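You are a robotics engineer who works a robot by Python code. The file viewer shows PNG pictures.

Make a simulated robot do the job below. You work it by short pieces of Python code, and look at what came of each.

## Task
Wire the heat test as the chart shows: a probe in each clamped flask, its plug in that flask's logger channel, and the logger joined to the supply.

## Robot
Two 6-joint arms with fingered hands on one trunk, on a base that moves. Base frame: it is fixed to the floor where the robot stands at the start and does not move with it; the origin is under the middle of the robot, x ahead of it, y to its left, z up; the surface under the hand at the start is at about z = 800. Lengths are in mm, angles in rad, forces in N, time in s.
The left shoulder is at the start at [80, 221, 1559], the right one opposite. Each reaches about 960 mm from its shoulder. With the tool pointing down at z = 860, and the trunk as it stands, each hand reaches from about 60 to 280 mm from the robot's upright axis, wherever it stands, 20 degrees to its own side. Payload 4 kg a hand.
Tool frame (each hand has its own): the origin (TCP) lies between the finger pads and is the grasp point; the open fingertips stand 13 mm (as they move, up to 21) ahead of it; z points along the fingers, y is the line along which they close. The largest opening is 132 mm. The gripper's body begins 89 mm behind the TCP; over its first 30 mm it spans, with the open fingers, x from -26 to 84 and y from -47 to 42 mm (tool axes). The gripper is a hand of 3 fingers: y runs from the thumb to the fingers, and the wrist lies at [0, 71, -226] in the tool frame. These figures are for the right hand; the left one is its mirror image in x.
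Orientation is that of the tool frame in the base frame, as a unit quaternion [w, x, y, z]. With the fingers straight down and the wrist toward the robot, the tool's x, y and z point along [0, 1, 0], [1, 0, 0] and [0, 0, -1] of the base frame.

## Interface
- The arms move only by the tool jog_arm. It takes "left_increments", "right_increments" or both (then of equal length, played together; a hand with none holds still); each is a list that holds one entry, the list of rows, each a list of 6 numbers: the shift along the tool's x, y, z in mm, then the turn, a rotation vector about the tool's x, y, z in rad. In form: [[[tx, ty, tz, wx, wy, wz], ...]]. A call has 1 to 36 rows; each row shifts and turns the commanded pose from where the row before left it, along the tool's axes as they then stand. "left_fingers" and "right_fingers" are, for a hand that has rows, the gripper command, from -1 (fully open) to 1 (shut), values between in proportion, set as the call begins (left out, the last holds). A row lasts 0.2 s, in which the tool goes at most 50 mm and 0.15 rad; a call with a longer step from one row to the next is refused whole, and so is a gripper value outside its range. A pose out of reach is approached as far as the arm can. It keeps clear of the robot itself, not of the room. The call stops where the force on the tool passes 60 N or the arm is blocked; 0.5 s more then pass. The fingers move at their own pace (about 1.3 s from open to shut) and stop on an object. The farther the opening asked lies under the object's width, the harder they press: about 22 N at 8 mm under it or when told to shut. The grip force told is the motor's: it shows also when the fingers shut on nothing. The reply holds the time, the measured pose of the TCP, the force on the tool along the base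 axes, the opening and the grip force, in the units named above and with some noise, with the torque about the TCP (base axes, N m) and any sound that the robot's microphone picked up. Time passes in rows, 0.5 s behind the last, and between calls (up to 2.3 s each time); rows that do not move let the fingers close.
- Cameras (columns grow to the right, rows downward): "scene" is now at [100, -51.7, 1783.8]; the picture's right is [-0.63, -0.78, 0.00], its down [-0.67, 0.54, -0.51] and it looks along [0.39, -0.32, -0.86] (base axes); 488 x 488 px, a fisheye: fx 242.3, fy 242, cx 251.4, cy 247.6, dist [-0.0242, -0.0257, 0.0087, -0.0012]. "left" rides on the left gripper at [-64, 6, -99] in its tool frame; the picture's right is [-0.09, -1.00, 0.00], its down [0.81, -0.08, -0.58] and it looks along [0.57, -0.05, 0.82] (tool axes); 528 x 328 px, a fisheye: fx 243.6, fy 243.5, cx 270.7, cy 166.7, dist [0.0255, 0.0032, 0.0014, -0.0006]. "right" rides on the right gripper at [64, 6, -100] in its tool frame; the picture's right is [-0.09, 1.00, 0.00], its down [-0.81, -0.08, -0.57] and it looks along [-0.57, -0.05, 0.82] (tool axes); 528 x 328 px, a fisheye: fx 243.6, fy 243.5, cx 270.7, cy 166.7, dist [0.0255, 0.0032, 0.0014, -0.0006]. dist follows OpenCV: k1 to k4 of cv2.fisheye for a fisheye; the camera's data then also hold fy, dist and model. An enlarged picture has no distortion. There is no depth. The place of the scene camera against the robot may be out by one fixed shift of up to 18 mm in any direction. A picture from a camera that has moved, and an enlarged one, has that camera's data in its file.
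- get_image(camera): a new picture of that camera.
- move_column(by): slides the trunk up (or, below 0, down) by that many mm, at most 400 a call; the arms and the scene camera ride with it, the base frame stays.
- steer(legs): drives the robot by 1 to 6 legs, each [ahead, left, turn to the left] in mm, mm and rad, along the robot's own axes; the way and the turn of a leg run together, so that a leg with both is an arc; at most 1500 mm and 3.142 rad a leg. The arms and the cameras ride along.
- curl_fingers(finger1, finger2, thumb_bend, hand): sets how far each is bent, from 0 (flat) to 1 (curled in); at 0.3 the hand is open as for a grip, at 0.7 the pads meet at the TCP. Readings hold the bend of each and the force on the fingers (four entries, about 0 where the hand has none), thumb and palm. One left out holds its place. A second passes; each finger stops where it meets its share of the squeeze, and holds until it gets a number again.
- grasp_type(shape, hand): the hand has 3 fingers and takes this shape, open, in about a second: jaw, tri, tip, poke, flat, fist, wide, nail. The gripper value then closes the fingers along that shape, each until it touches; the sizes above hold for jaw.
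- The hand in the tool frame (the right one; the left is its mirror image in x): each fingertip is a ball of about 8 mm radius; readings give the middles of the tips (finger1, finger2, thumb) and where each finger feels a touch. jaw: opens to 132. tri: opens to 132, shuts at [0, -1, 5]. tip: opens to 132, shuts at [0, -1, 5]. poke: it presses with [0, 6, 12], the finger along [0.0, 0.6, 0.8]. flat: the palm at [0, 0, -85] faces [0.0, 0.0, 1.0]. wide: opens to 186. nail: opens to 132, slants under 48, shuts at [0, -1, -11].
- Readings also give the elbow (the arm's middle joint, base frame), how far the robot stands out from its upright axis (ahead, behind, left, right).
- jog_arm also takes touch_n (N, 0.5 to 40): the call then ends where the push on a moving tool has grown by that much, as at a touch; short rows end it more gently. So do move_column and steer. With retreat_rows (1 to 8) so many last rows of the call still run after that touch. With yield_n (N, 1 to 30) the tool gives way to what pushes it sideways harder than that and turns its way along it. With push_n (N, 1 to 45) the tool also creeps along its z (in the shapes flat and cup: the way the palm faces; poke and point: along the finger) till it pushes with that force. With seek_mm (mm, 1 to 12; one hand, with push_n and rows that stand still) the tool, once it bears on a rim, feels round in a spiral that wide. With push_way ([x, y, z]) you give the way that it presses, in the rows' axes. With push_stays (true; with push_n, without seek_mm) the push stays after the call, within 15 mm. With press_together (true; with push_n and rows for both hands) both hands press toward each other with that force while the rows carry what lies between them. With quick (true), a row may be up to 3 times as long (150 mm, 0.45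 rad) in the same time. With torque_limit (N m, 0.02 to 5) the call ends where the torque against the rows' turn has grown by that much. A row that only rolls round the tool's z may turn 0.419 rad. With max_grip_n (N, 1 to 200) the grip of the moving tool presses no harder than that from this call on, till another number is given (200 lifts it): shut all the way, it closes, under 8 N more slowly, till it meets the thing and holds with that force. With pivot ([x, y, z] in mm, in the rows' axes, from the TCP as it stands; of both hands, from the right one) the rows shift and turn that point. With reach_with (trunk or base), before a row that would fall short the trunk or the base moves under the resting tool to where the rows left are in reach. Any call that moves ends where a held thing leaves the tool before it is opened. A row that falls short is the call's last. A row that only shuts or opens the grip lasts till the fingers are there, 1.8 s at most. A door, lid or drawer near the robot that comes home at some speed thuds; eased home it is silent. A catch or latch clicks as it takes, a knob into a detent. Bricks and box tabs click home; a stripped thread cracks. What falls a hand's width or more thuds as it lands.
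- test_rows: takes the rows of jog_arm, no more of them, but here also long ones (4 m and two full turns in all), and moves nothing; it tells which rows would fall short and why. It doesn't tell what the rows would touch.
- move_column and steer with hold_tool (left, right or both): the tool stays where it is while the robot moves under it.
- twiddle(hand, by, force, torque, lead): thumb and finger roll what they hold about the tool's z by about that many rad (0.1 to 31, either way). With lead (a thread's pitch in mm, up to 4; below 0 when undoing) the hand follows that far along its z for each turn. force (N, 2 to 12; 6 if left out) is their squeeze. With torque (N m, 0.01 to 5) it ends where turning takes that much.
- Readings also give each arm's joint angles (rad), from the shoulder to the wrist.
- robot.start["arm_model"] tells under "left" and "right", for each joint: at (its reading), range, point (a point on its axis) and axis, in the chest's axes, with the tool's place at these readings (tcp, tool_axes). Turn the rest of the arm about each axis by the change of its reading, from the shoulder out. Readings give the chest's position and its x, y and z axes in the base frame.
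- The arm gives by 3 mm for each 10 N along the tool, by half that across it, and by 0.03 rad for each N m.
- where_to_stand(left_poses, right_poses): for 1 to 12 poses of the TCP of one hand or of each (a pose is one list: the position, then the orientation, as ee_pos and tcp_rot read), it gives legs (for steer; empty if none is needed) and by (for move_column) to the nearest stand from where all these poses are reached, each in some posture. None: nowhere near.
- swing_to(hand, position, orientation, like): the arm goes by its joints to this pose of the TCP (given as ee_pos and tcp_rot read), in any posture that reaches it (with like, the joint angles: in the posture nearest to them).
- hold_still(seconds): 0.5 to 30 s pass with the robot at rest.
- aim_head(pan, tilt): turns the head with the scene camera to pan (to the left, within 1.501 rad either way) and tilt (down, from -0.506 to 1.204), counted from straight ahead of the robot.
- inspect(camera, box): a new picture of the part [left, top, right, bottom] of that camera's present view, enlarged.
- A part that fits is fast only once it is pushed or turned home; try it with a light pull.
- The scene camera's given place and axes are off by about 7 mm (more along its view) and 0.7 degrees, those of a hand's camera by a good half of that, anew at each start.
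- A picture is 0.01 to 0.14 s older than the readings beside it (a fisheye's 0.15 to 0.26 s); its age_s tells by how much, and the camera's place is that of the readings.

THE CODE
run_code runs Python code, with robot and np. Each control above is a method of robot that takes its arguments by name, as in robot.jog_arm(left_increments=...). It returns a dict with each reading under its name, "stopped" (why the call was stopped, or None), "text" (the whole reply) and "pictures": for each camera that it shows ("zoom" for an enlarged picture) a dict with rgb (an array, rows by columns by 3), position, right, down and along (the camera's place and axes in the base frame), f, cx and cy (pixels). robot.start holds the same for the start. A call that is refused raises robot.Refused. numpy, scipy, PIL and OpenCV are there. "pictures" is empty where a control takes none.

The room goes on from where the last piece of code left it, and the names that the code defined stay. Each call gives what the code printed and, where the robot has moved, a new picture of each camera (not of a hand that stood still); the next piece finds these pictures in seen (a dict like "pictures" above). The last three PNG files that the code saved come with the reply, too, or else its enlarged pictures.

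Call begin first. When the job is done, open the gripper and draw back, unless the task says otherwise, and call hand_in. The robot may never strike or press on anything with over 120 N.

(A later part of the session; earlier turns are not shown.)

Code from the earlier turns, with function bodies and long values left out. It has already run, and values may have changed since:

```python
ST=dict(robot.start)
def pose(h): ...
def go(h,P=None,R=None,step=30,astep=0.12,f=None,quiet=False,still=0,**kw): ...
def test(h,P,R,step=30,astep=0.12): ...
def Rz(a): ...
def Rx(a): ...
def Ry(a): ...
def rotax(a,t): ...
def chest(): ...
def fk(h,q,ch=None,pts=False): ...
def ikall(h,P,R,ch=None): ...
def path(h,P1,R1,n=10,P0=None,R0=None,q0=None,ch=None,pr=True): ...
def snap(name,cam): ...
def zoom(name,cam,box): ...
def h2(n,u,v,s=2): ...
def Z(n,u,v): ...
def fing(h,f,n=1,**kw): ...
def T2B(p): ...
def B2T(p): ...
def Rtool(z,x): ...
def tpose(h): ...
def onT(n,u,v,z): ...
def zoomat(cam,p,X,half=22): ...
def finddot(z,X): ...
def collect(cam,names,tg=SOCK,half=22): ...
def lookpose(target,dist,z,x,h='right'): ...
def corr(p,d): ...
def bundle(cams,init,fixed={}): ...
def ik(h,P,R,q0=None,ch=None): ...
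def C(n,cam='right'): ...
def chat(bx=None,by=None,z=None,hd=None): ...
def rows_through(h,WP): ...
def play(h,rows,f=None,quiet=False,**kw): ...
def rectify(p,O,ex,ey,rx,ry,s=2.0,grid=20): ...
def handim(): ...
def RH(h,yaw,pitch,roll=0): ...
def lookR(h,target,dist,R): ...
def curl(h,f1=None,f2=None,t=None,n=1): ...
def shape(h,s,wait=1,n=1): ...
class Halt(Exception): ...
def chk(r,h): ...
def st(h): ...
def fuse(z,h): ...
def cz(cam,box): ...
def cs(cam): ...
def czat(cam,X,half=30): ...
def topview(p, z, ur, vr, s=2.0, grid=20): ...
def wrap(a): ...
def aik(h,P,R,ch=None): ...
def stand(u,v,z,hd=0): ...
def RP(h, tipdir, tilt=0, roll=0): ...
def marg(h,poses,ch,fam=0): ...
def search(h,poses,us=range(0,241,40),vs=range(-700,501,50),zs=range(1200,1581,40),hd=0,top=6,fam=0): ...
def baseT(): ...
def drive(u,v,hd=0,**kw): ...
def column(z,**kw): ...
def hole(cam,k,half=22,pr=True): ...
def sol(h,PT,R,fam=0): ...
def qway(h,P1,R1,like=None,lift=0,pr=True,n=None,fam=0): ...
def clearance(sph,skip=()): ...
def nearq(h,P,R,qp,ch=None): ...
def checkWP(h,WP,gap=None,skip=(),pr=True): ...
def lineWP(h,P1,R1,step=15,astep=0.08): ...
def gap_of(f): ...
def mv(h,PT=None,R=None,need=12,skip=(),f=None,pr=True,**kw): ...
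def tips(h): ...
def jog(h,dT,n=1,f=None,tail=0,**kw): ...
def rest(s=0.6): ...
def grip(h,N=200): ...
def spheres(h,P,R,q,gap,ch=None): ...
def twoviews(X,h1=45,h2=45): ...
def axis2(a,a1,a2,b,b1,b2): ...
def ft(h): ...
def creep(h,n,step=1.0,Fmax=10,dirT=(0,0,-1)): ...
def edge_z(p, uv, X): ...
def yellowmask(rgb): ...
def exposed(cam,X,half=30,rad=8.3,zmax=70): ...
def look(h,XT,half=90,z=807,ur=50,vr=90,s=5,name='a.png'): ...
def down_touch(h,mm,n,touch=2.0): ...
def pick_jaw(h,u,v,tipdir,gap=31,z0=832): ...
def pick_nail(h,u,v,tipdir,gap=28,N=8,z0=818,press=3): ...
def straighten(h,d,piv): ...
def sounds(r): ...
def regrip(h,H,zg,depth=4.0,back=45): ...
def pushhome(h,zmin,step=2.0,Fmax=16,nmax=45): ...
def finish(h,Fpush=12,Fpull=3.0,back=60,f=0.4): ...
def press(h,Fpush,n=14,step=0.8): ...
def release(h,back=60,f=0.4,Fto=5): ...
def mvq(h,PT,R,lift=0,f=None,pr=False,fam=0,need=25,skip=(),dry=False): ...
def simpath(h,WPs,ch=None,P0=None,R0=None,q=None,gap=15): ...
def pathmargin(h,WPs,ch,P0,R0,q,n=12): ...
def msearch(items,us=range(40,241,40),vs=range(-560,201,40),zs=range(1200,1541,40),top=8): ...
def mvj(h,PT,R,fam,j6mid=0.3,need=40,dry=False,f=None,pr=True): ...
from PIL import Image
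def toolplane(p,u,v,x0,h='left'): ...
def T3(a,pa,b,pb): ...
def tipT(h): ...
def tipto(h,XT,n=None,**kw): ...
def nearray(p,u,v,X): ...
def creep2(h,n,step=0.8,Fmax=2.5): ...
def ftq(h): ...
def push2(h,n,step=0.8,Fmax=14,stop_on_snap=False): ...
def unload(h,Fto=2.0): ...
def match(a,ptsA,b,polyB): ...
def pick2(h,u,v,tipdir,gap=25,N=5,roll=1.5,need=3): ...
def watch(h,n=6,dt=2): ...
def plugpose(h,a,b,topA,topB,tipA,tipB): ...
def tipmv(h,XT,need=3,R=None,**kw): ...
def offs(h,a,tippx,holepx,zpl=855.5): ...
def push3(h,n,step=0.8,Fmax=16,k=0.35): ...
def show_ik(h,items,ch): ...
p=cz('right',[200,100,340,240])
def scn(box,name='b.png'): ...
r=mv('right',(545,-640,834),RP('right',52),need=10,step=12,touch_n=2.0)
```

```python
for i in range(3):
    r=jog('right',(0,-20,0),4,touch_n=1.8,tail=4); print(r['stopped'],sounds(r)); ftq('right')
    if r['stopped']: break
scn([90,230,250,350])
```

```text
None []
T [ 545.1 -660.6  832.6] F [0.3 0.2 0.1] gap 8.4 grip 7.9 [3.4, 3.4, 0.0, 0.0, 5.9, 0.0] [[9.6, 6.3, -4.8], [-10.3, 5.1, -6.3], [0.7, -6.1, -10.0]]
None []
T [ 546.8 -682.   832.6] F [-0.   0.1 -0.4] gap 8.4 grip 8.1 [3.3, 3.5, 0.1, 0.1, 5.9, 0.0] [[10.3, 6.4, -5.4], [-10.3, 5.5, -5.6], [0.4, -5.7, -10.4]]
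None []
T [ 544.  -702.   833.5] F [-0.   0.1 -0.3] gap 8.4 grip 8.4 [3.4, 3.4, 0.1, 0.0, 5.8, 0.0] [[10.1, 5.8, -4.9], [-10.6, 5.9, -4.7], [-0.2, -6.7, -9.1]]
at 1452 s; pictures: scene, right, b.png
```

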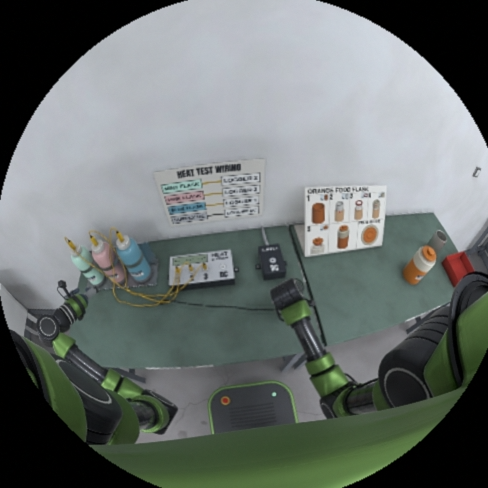

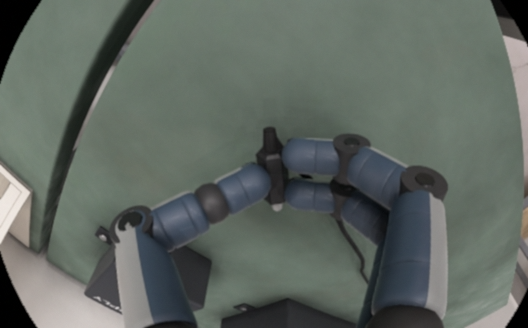

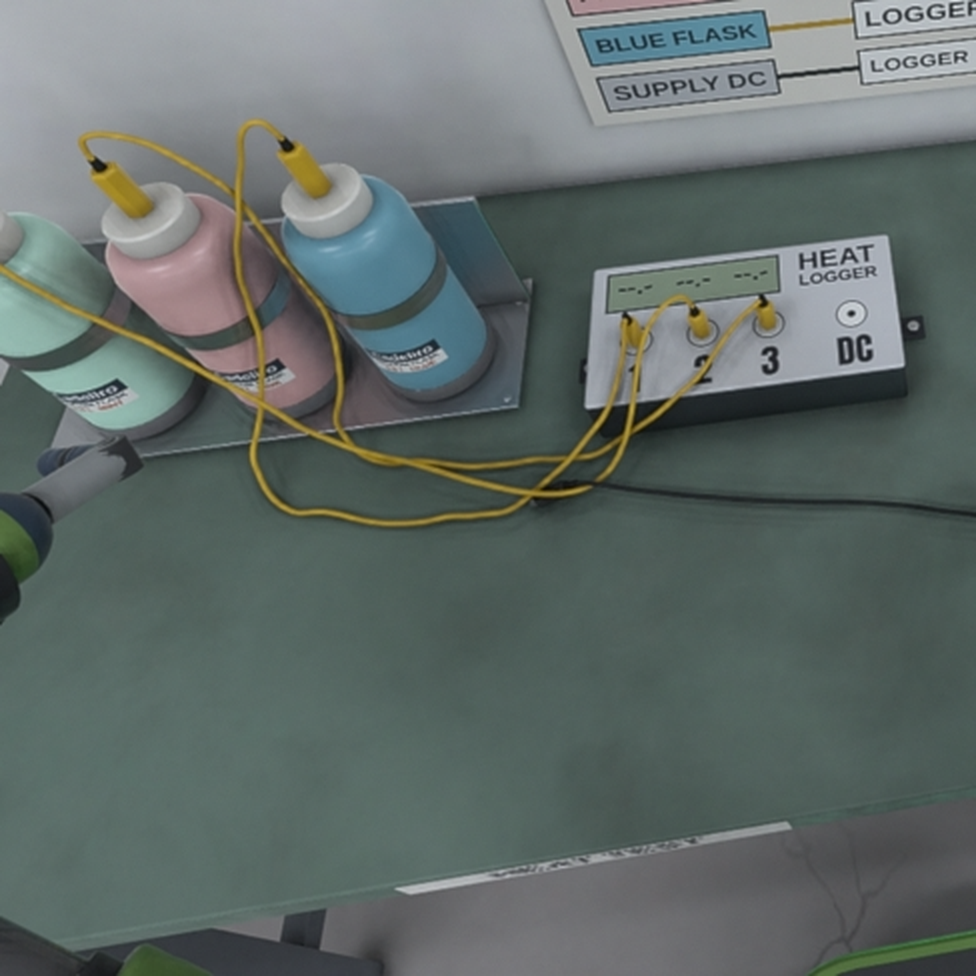

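```python
r=mv('right',(548,-722,836),RP('right',42),need=10,step=6,touch_n=1.8); print(r['stopped'],sounds(r))
for i in range(2):
    r=jog('right',(3,-20,0),4,touch_n=1.8,tail=4); print(r['stopped'],sounds(r)); ftq('right')
    if r['stopped']: break
scn([90,230,250,350])
```

```text
clear (36.3, 'tip', 'table', 0) jointmargin 0.29 jump 0.04
right T [ 549.3 -723.5  833. ] F [-0.7 -0.9 -0.1] gap 8.4 grip 8.0 J [-0.204, -0.15, 0.0, 1.913, 2.546, 1.398, 1.038] ch 1408.3 t 1453.3
None []
None []
T [ 552.5 -741.4  834.3] F [ 0.   0.2 -0.3] gap 8.4 grip 7.8 [3.2, 3.5, 0.1, 0.0, 5.8, 0.0] [[9.7, 6.1, -4.7], [-10.0, 5.4, -5.1], [0.0, -6.5, -10.1]]
None []
T [ 554.3 -761.4  834.1] F [ 0.   0.3 -0.1] gap 8.4 grip 7.9 [3.2, 3.6, 0.0, 0.0, 5.8, 0.1] [[10.9, 5.5, -4.7], [-9.8, 6.2, -4.9], [-0.3, -6.1, -9.8]]
at 1457 s; pictures: scene, right, b.png
```

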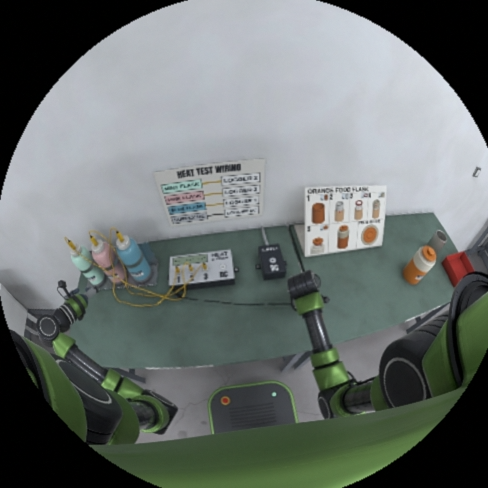

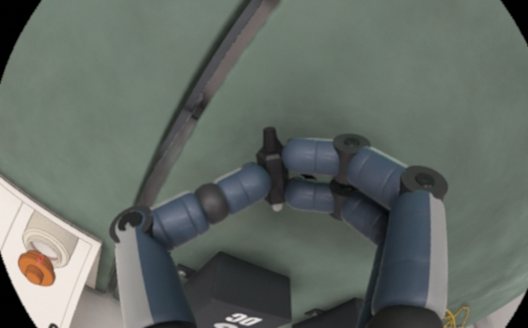

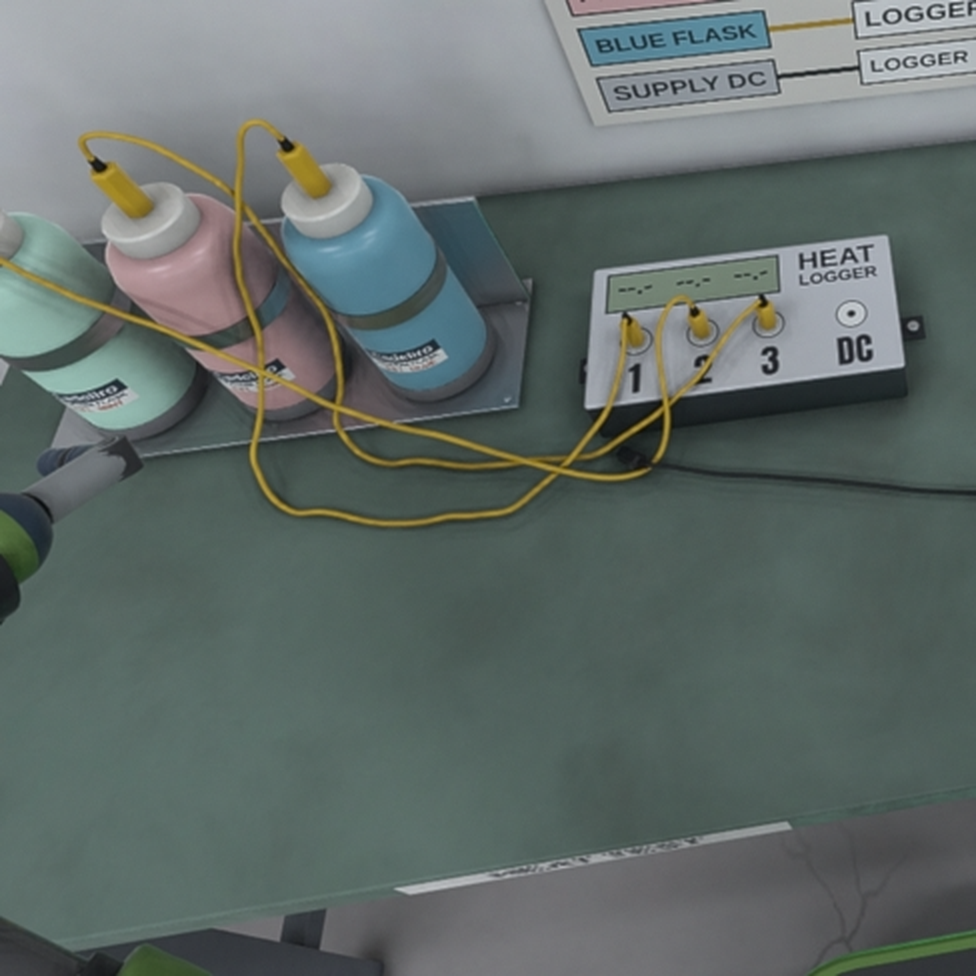

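```python
mv('left',(560,-130,1010),RH('left',-10,35),need=25)
mv('left',(540,-220,930),RH('left',-35,30),need=20)
rest(0.5)
p=czat('left',T2B(np.array([635,-305,825])),60); Image.fromarray(p['rgb']).save('a.png')
```

```text
clear (126.3, 'fmid', 'cables', 8) jointmargin -0.0 jump 0.04
left T [ 561.7 -131.9 1010. ] F [-0.2  0.8 -0.4] gap 21.7 grip 0.0 J [0.909, -0.079, 0.0, 2.082, 1.246, -2.011, 0.705] ch 1408.3 t 1458.6
clear (110.1, 'fmid', 'cables', 6) jointmargin -0.17 jump 0.05
Traceback (most recent call last):
  File "code234", line 2, in <module>
    mv('left',(540,-220,930),RH('left',-35,30),need=20)
    ~~^^^^^^^^^^^^^^^^^^^^^^^^^^^^^^^^^^^^^^^^^^^^^^^^^
  File "code57", line 53, in mv
    return _mv(h,B2T(P),R,f=f,pr=pr,**kw)
  File "code43", line 12, in mv
    if 'every row is in reach' not in t: raise Halt(t)
                                         ^^^^^^^^^^^^^
Halt: left hand would fall short: row 1, 2, 3, 4, 5 (row 1: joint 5 at its end (1 is at the shoulder); short by 24.0 mm and 0.087 rad; the last pose is in reach with the trunk moved by 150.0 mm; with reach_with the robot looks for a place from which the rows are in reach)
left fingertips at the last pose, as now bent (base frame): [[501.0, -293.0, 946.0], [493.0, -284.0, 925.0], [469.0, -315.0, 936.0]]
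at 1459 s; pictures: scene, left
```

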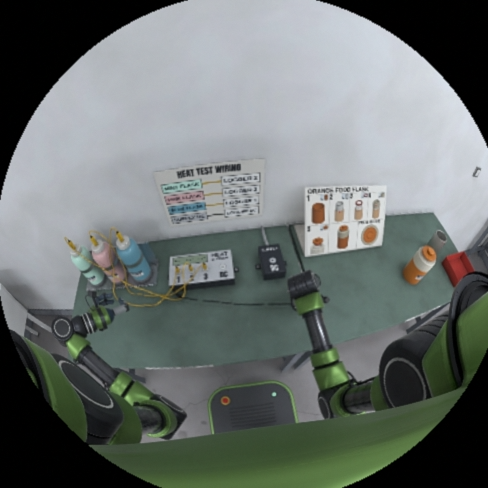

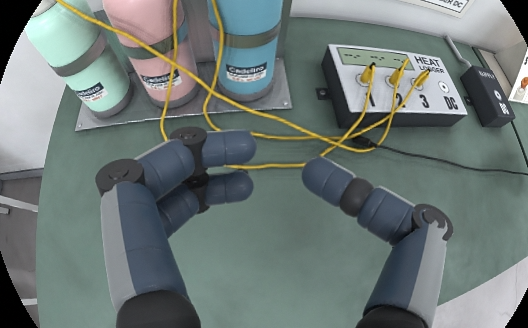

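```python
mv('left',(560,-200,970),RH('left',-5,35),need=20)
mv('left',(560,-285,920),RH('left',-5,35),need=20)
rest(0.5)
p=czat('left',T2B(np.array([635,-305,825])),50); Image.fromarray(p['rgb']).save('a.png')
```

```text
clear (114.9, 'fmid', 'cables', 5) jointmargin 0.05 jump 0.05
left T [ 557.8 -196.4  970.2] F [-0.8 -0.5  0.3] gap 21.7 grip 0.1 J [0.761, -0.281, 0.0, 2.147, 1.152, -1.77, 0.66] ch 1407.8 t 1459.7
clear (108.5, 'tip', 'table', 6) jointmargin 0.29 jump 0.06
Traceback (most recent call last):
  File "code235", line 2, in <module>
    mv('left',(560,-285,920),RH('left',-5,35),need=20)
    ~~^^^^^^^^^^^^^^^^^^^^^^^^^^^^^^^^^^^^^^^^^^^^^^^^
  File "code57", line 53, in mv
    return _mv(h,B2T(P),R,f=f,pr=pr,**kw)
  File "code43", line 12, in mv
    if 'every row is in reach' not in t: raise Halt(t)
                                         ^^^^^^^^^^^^^
Halt: left hand would fall short: row 4 (row 4: the arm would meet the robot's body; short by 21.0 mm and 0.0 rad; the last pose is in reach with the trunk moved by -100.0 mm; with reach_with the robot looks for a place from which the rows are in reach)
left fingertips at the last pose, as now bent (base frame): [[503.0, -361.0, 936.0], [490.0, -358.0, 917.0], [486.0, -397.0, 927.0]]
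at 1460 s; pictures: scene, left
```

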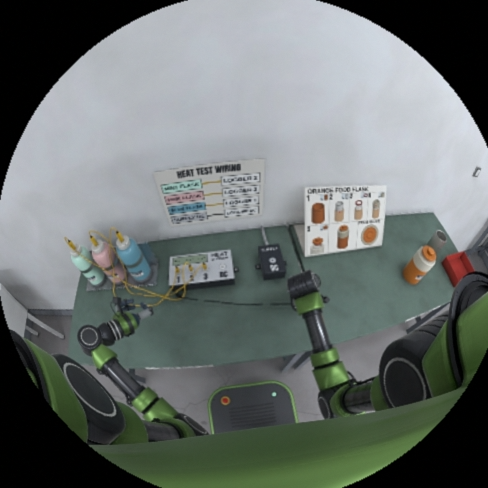

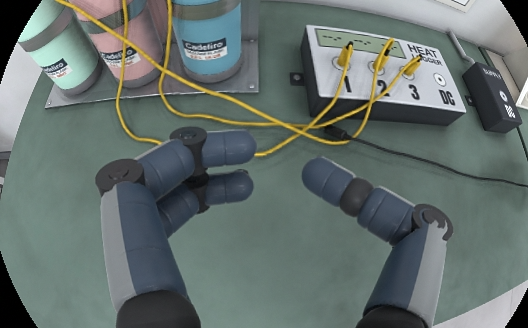

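```python
a=cz('left',[300,95,380,165]); Image.fromarray(a['rgb']).resize((1056,1056),Image.LANCZOS).save('a.png')
b=cz('scene',[170,280,215,315]); Image.fromarray(b['rgb']).resize((976,976),Image.LANCZOS).save('b.png')
```

```text
at 1460 s; pictures: a.png, b.png
```

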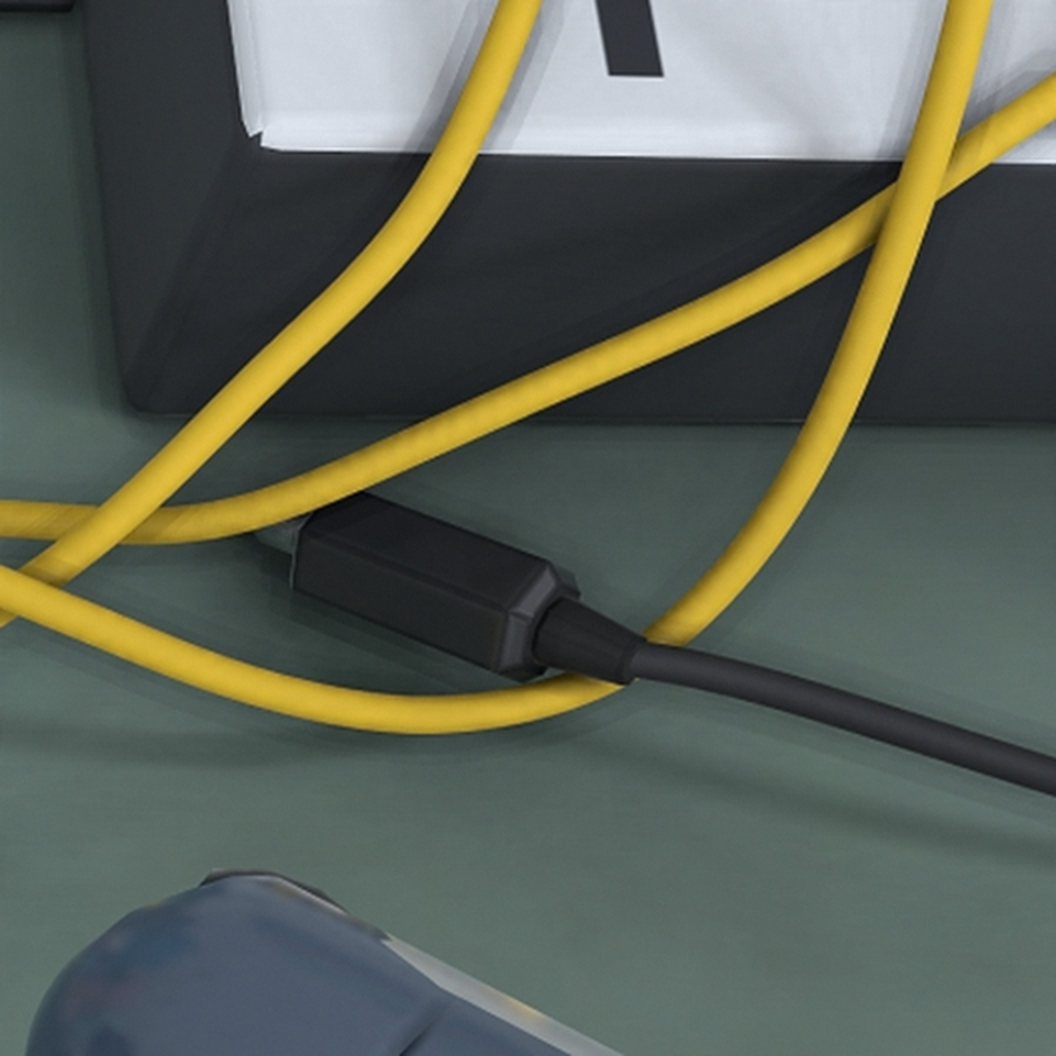

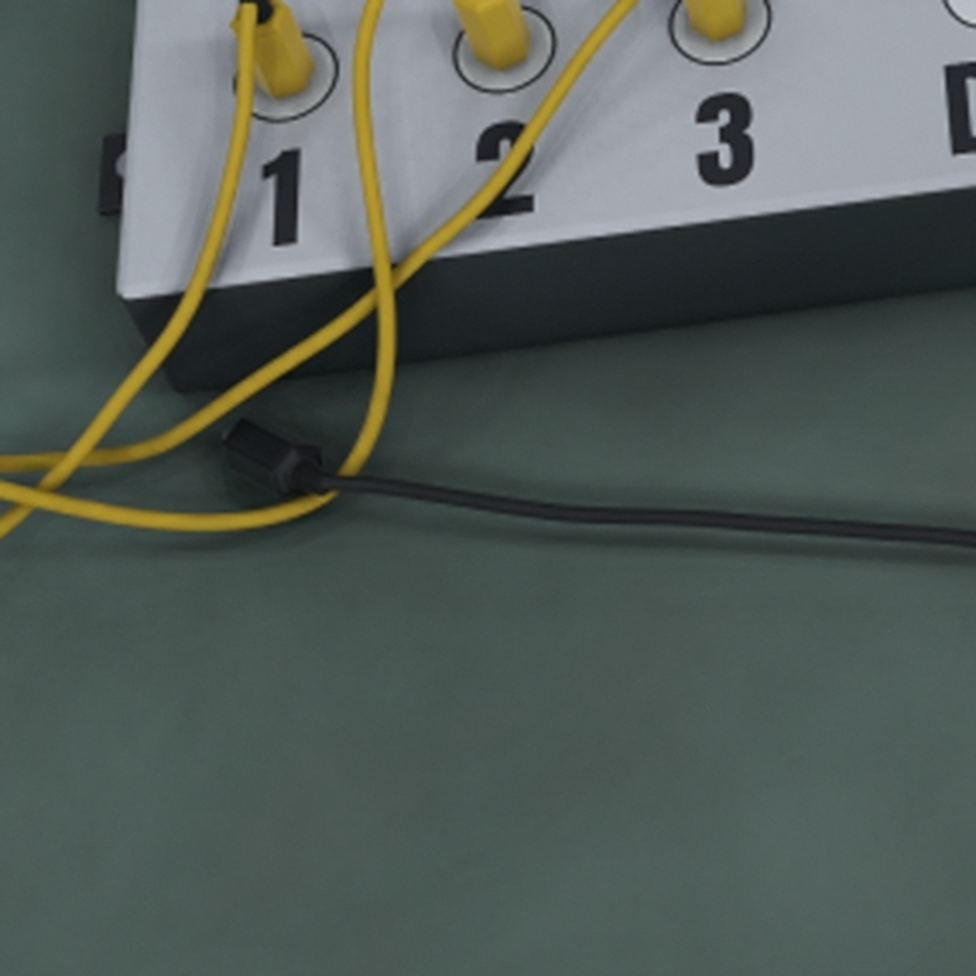

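```python
show_ik('right',[((520,-740,980),RP('right',42)),((520,-760,1010),RP('right',42))],chat())
r=mv('right',(530,-745,960),RP('right',42),need=10,step=8,touch_n=1.8); print(r['stopped'],sounds(r)); rest(0.5); ftq('right')
a=cz('left',[280,75,420,185]); Image.fromarray(a['rgb']).save('a.png')
```

```text
(520, -740, 980) [([-0.2, -0.1, 2.3, -0.6, -1.8, -2.4], 0.25), ([-0.2, -0.1, 2.3, 2.6, 1.8, 0.8], 0.25)]
     (520, -760, 1010) [([-0.1, -0.1, 2.4, -0.6, -1.8, -2.5], 0.2), ([-0.1, -0.1, 2.4, 2.6, 1.8, 0.7], 0.2)]
clear (49.9, 'tip', 'table', 0) jointmargin 0.27 jump 0.04
right T [ 530.1 -745.7  960.4] F [0.1 0.  0.1] gap 8.4 grip 8.0 J [-0.145, -0.115, 0.0, 2.262, 2.576, 1.689, 0.782] ch 1407.8 t 1465.2
None []
T [ 530.1 -745.6  960.5] F [ 0.5  0.  -0.1] gap 8.4 grip 8.2 [3.4, 3.4, 0.0, 0.0, 5.8, 0.0] [[9.9, 6.2, -4.8], [-10.2, 6.5, -4.8], [0.2, -5.7, -10.6]]
at 1466 s; pictures: scene, right, a.png
```

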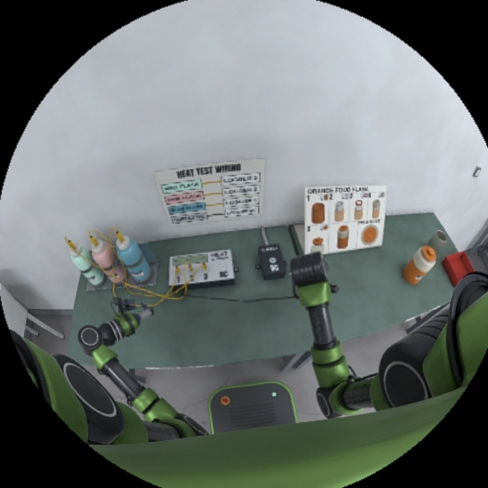

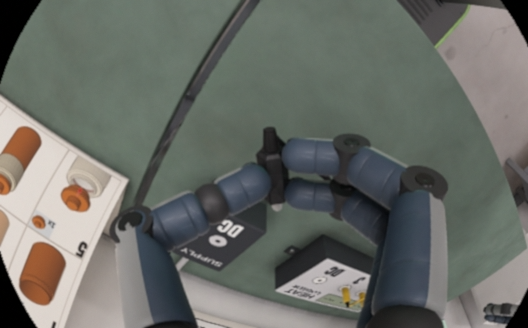

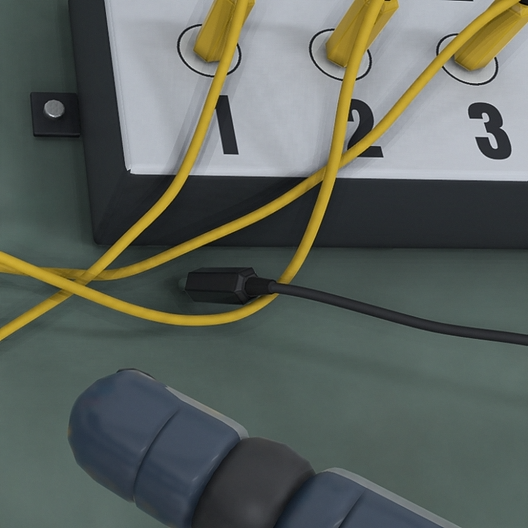

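```python
ims=[]
for i in range(4):
    r=jog('right',(-2,-8,16),4,touch_n=1.5,tail=5); F=B2T(np.array(ST['right_mean force'])); print(r['stopped'],sounds(r),F.round(2))
    ims.append(cz('left',[290,75,430,185])['rgb'])
    if r['stopped'] or np.linalg.norm(F)>1.0: break
while len(ims)<4: ims.append(np.zeros_like(ims[0]))
Image.fromarray(np.vstack([np.hstack(ims[:2]),np.hstack(ims[2:])])).save('a.png'); st('right')
```

```text
None [] [-0.01  0.41 -0.22]
None [] [ 0.24  0.32 -0.41]
None [] [-0.04  0.17 -0.15]
None [] [ 0.2   0.35 -0.16]
right T [ 521.1 -777.9 1024.5] F [-0.4  0.2 -0.2] gap 8.4 grip 7.5 J [-0.045, -0.035, 0.0, 2.4, 2.597, 1.836, 0.593] ch 1407.8 t 1474.5
at 1474 s; pictures: scene, right, a.png
```

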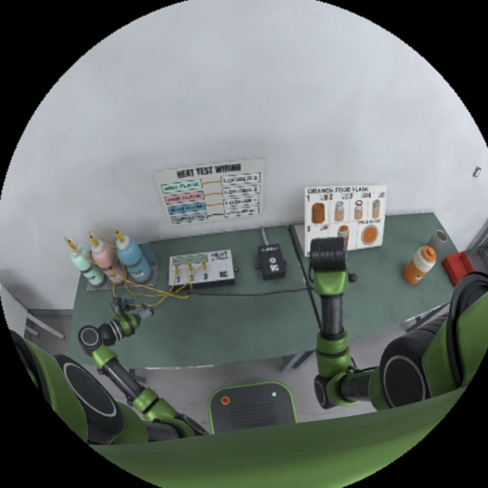

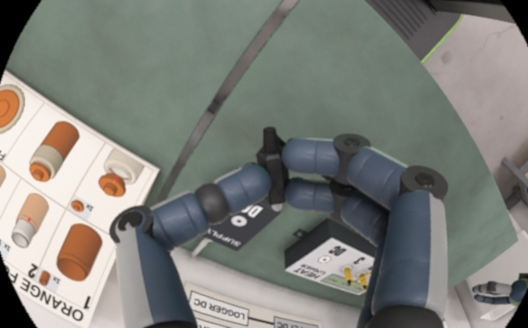

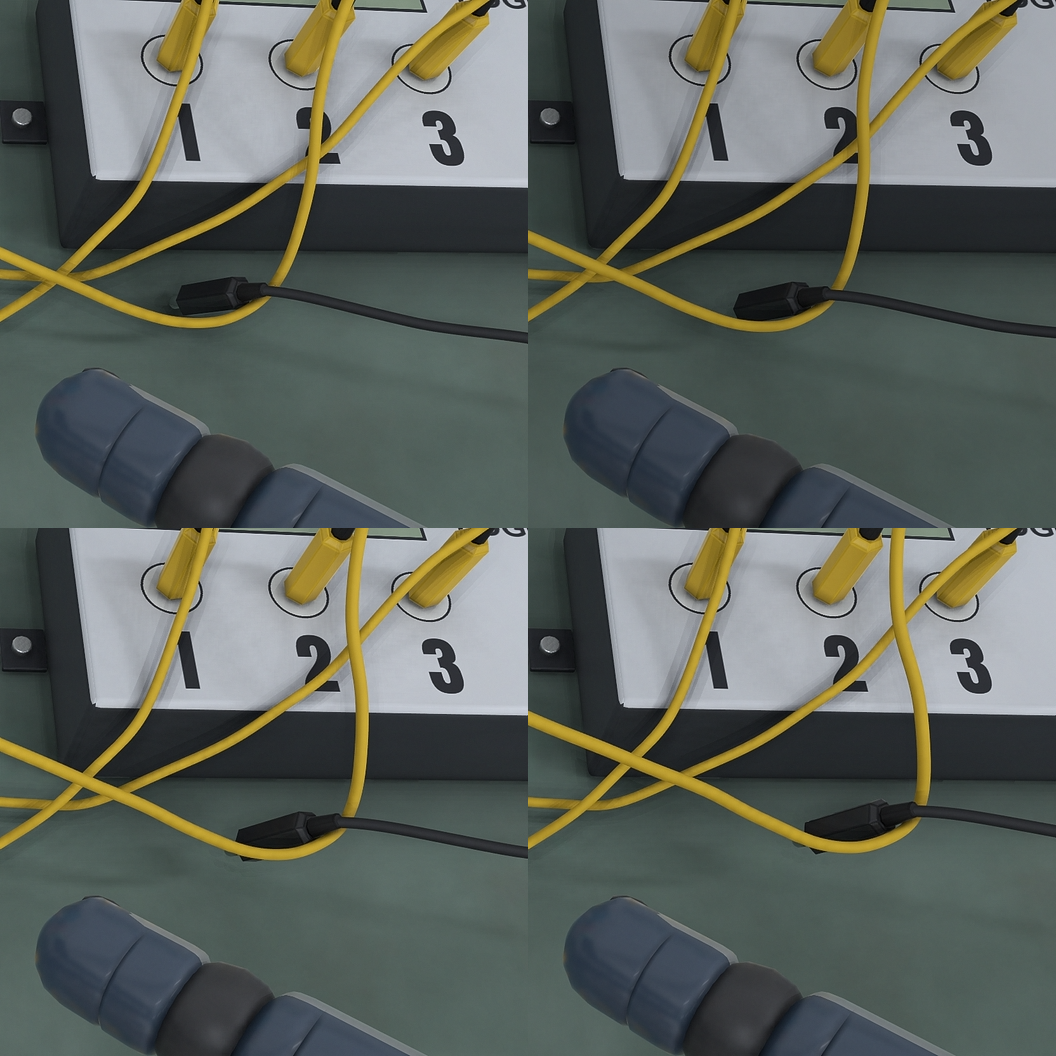

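```python
r=mv('right',(535,-805,900),RP('right',35),need=10,step=8,touch_n=1.5); print(r['stopped'],sounds(r)); rest(0.5); ftq('right')
ims=[]
for i in range(4):
    r=jog('right',(-2,-12,0),4,touch_n=1.2,tail=6); F=B2T(np.array(ST['right_mean force'])); print(r['stopped'],sounds(r),F.round(2))
    ims.append(cz('left',[300,75,440,185])['rgb'])
    if r['stopped'] or np.linalg.norm(F)>1.1: break
while len(ims)<4: ims.append(np.zeros_like(ims[0]))
Image.fromarray(np.vstack([np.hstack(ims[:2]),np.hstack(ims[2:])])).save('a.png'); st('right')
scn([50,215,250,335])
```

```text
clear (102.0, 'tip', 'table', 8) jointmargin 0.2 jump 0.04
right T [ 536.2 -804.3  901.8] F [-0.   0.8 -0.2] gap 8.4 grip 8.0 J [0.03, -0.154, 0.0, 2.114, 2.604, 1.501, 0.836] ch 1407.8 t 1480.0
None []
T [ 536.2 -804.2  901.9] F [ 0.   0.5 -0.2] gap 8.4 grip 8.3 [3.4, 3.5, 0.1, 0.1, 5.8, 0.1] [[11.7, 6.2, -5.3], [-9.9, 5.5, -4.8], [-0.1, -6.1, -10.1]]
None [] [ 0.19  0.53 -0.13]
None [] [ 0.08  0.48 -0.2 ]
None [] [ 0.03  0.39 -0.11]
None [] [ 0.11  0.56 -0.3 ]
right T [ 529.1 -851.   898.5] F [ 0.2  0.6 -0.6] gap 8.4 grip 8.1 J [0.187, -0.157, 0.0, 2.115, 2.677, 1.429, 0.71] ch 1407.8 t 1489.4
at 1489 s; pictures: scene, right, a.png, b.png
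```

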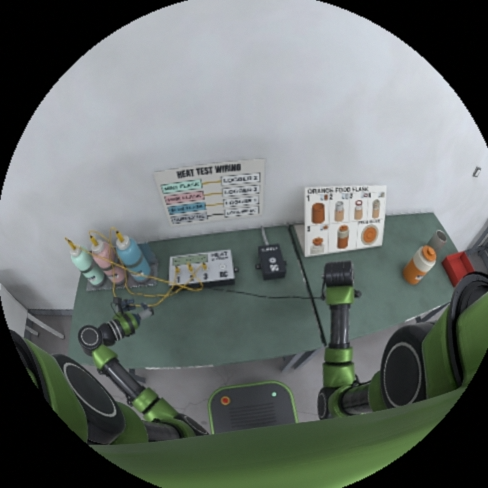

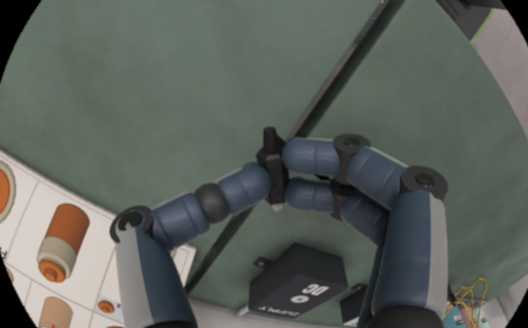

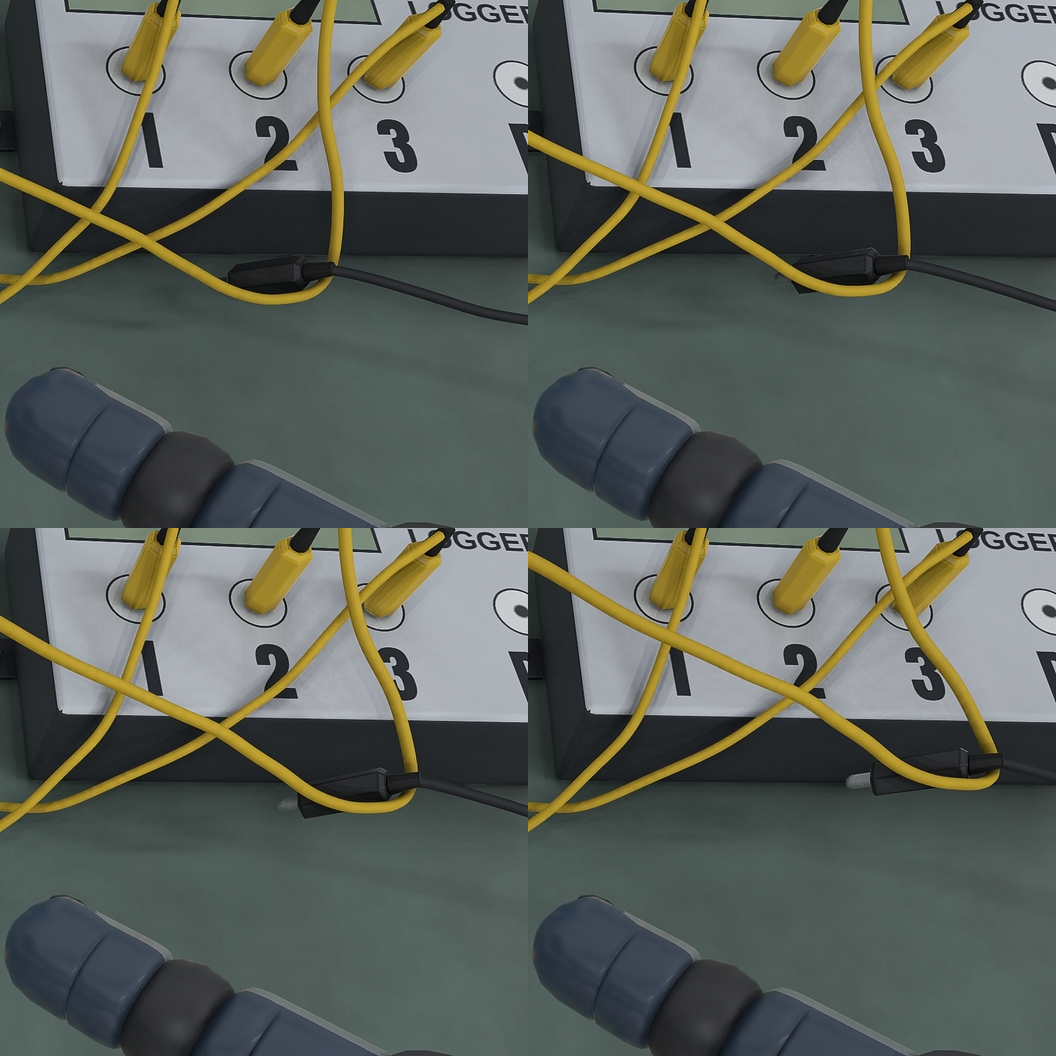

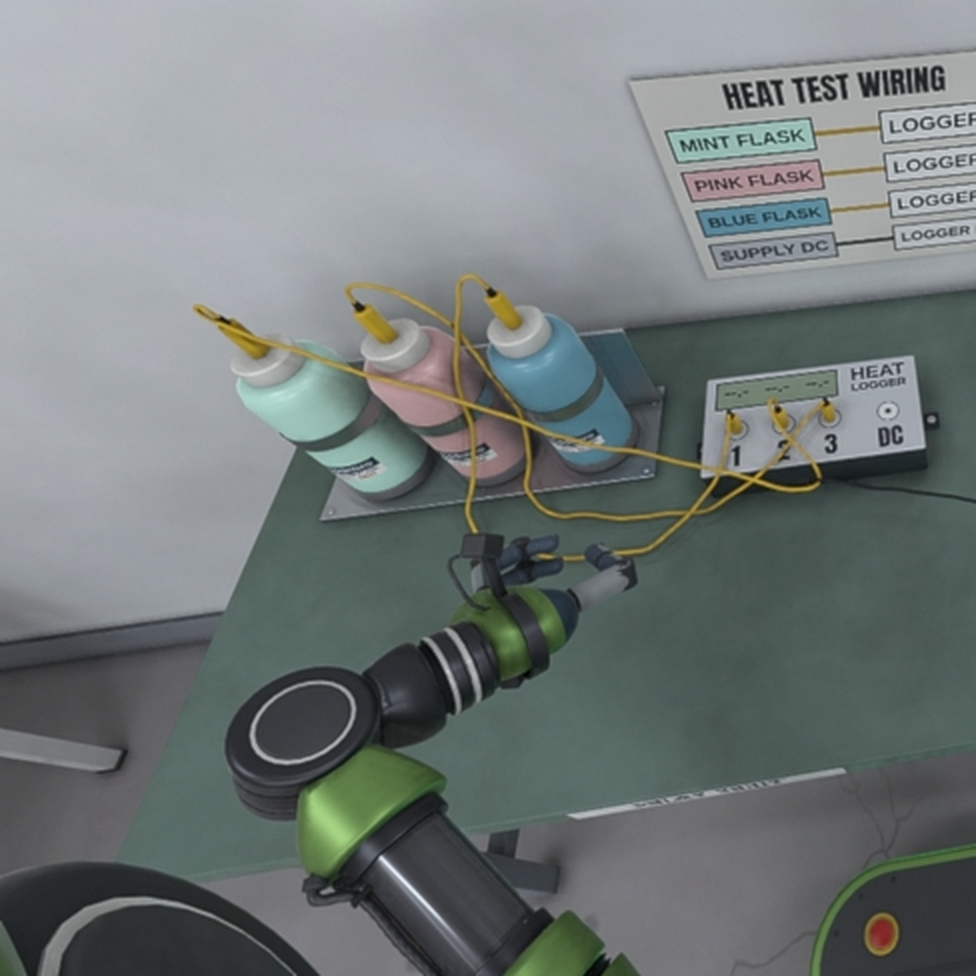

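```python
r=mv('right',(490,-800,870),RP('right',35),need=10,step=8,touch_n=1.5); print(r['stopped'],sounds(r))
r=mv('right',(480,-700,835),RP('right',45),need=10,step=10); print(r['stopped'],sounds(r)); rest(1); ftq('right')
a=cz('left',[260,65,440,205]); Image.fromarray(a['rgb']).save('a.png')
scn([50,215,250,335])
```

```text
clear (72.0, 'tip', 'table', 4) jointmargin 0.2 jump 0.04
right T [ 490.3 -800.6  871.5] F [ 0.3  0.2 -0.4] gap 8.4 grip 8.6 J [0.024, -0.297, 0.0, 2.149, 2.592, 1.417, 0.902] ch 1407.8 t 1492.7
None []
clear (37.0, 'tip', 'table', 7) jointmargin 0.28 jump 0.05
right T [ 479.1 -702.   834.1] F [-0.1  0.7  0.5] gap 8.4 grip 8.1 J [-0.337, -0.323, 0.0, 2.061, 2.515, 1.424, 1.114] ch 1407.8 t 1495.6
None []
T [ 479.2 -702.   833.9] F [ 0.2  0.2 -0. ] gap 8.4 grip 8.6 [3.2, 3.6, 0.0, 0.0, 5.9, 0.0] [[11.1, 5.9, -4.8], [-9.8, 6.0, -5.6], [0.3, -5.0, -9.3]]
at 1497 s; pictures: scene, right, a.png, b.png
```

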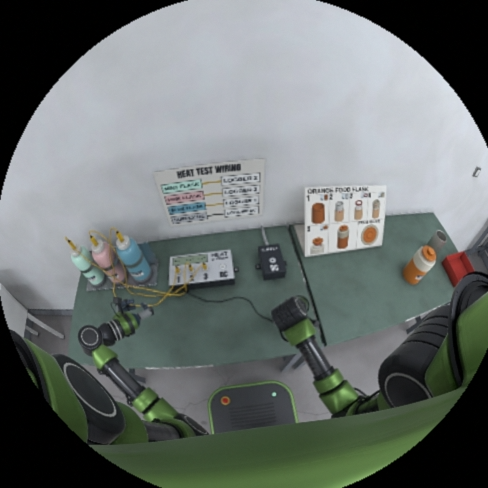

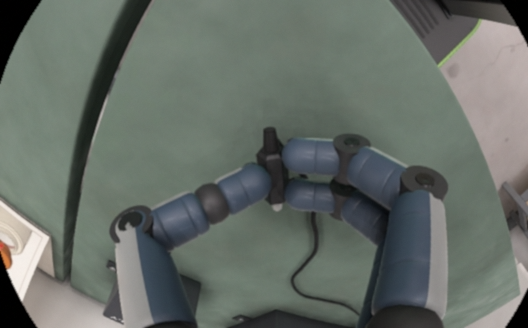

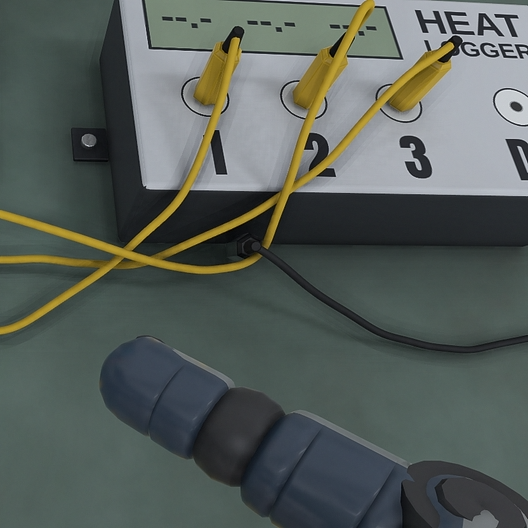

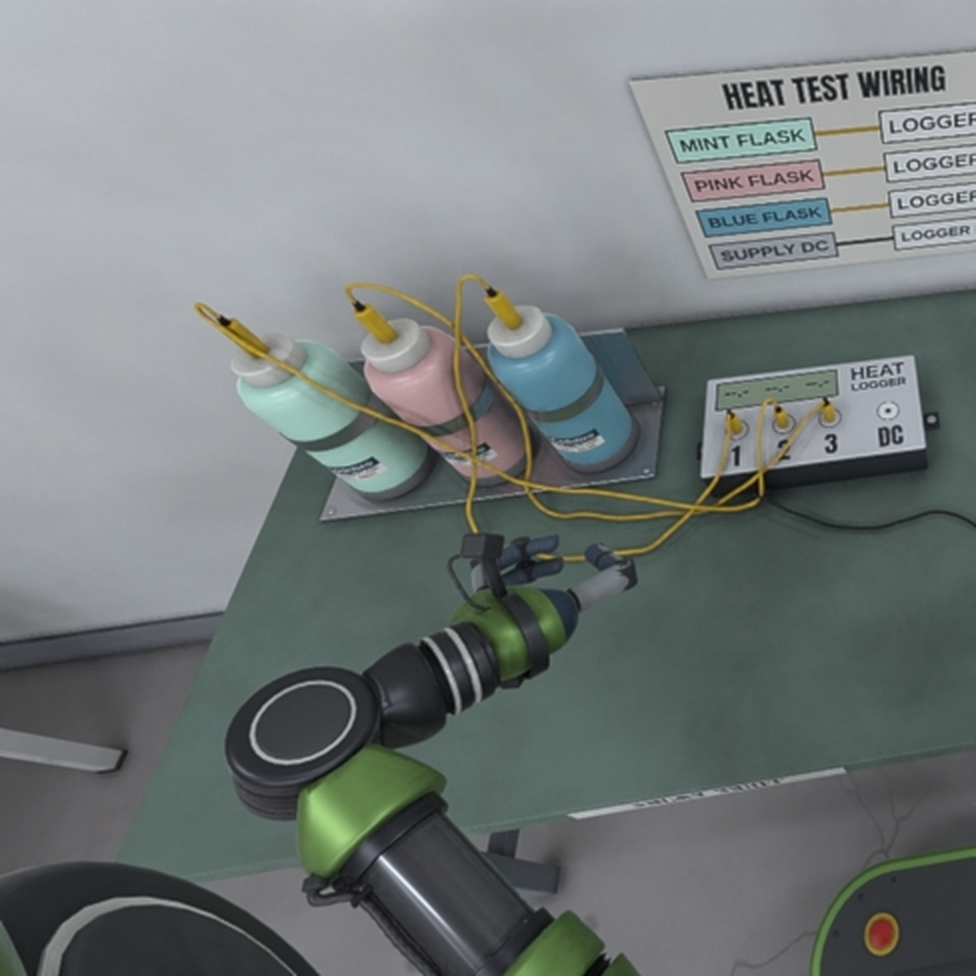

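```python
mv('right',(500,-560,860),RP('right',65),need=10,step=15)
mv('right',(510,-480,885),RP('right',80),need=10,step=15); ftq('right')
mvq('right',(620,-500,935),RH('right',12,0),fam=0,dry=True,pr=True)
```

```text
clear (38.5, 'tip', 'table', 0) jointmargin 0.33 jump 0.04
right T [ 502.6 -559.1  859.5] F [-0.6 -0.4 -0.8] gap 8.4 grip 7.9 J [-0.691, -0.131, 0.0, 1.97, 2.517, 1.51, 1.056] ch 1409.1 t 1499.1
clear (65.7, 'tip', 'table', 0) jointmargin 0.28 jump 0.03
right T [ 507.3 -480.3  884.2] F [-0.6 -1.   0.5] gap 8.4 grip 8.4 J [-0.82, -0.014, 0.0, 1.92, 2.567, 1.485, 0.918] ch 1409.1 t 1500.9
T [ 507.3 -480.3  884.2] F [ 0.2  0.2 -0. ] gap 8.4 grip 8.4 [3.3, 3.5, 0.0, 0.0, 5.8, 0.1] [[11.9, 6.2, -4.7], [-10.1, 5.7, -5.3], [-0.2, -4.3, -9.8]]
q1 [-0.476 -0.275  0.     1.65   1.968 -0.473 -0.438] margin 0.37
   3 tcp [ 556. -506.  877.] wrist [ 442. -487. 1083.] z [ 0.2  -0.1  -0.98] cam [ 0.03 -0.99  0.11]
   6 tcp [ 599. -528.  879.] wrist [ 445. -508. 1057.] z [ 0.4  -0.18 -0.9 ] cam [ 0.2  -0.94  0.28]
   9 tcp [ 633. -543.  888.] wrist [ 445. -529. 1031.] z [ 0.6  -0.23 -0.76] cam [ 0.32 -0.81  0.5 ]
   12 tcp [ 654. -548.  903.] wrist [ 441. -551. 1006.] z [ 0.78 -0.22 -0.58] cam [ 0.35 -0.62  0.7 ]
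   15 tcp [ 661. -540.  918.] wrist [ 435. -573.  981.] z [ 0.91 -0.14 -0.38] cam [ 0.3  -0.39  0.87]
   18 tcp [ 650. -523.  929.] wrist [ 426. -595.  958.] z [ 0.98  0.01 -0.18] cam [ 0.18 -0.17  0.97]
   21 tcp [ 620. -500.  935.] wrist [ 414. -616.  935.] z [0.98 0.21 0.  ] cam [-0.  0.  1.]
clear (52.5, 'tkn', 'cables', 14) jointmargin -0.09 jump 0.1
at 1501 s; pictures: scene, right
```

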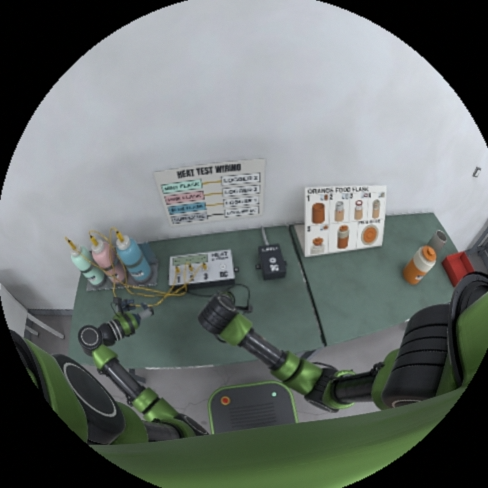

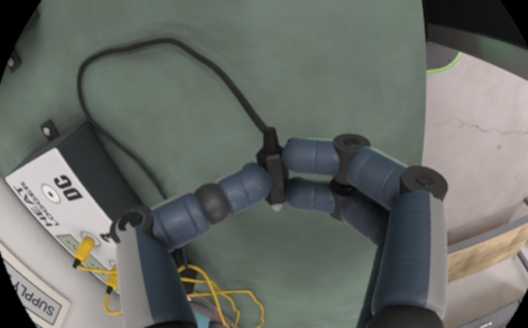

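```python
mvq('right',(620,-500,935),RH('right',12,0),fam=0,need=12)
rest(0.5); ftq('right')
mv('left',(580,-270,960),RH('left',-20,15),need=20)
mv('left',(580,-340,925),RH('left',-36,6),need=15)
rest(0.5)
P,R=pose('right'); X=P+R@np.array([-2,-1,-8])
a,b=twoviews(X,40,55)
```

```text
clear (52.5, 'tkn', 'cables', 14) jointmargin -0.09 jump 0.1
right T [ 619.9 -499.4  938.1] F [ 0.5 -0.1  0.2] gap 8.3 grip 7.5 J [-0.482, -0.284, 0.0, 1.672, 1.946, -0.461, -0.417] ch 1409.1 t 1506.4
T [ 620.1 -499.4  938.4] F [-0.2 -0.2  0. ] gap 8.3 grip 8.0 [3.1, 3.4, 0.1, 0.0, 5.8, 0.0] [[10.7, 5.9, -4.7], [-10.1, 6.2, -5.5], [0.1, -4.9, -10.6]]
clear (87.3, 'fmid', 'cables', 5) jointmargin 0.26 jump 0.08
left T [ 580.  -273.   957.7] F [-0.1 -0.  -0.4] gap 21.7 grip 0.1 J [0.653, -0.3, 0.0, 1.915, 1.377, -1.717, 0.192] ch 1409.1 t 1508.2
clear (73.3, 'tmid', 'otherarm', 4) jointmargin 0.19 jump 0.06
left T [ 581.  -339.6  925.1] F [ 0.2 -0.4  0.1] gap 21.7 grip 0.0 J [0.515, -0.208, 0.0, 1.637, 1.454, -1.826, -0.106] ch 1409.1 t 1509.2
at 1510 s; pictures: scene, right, left, a.png
```

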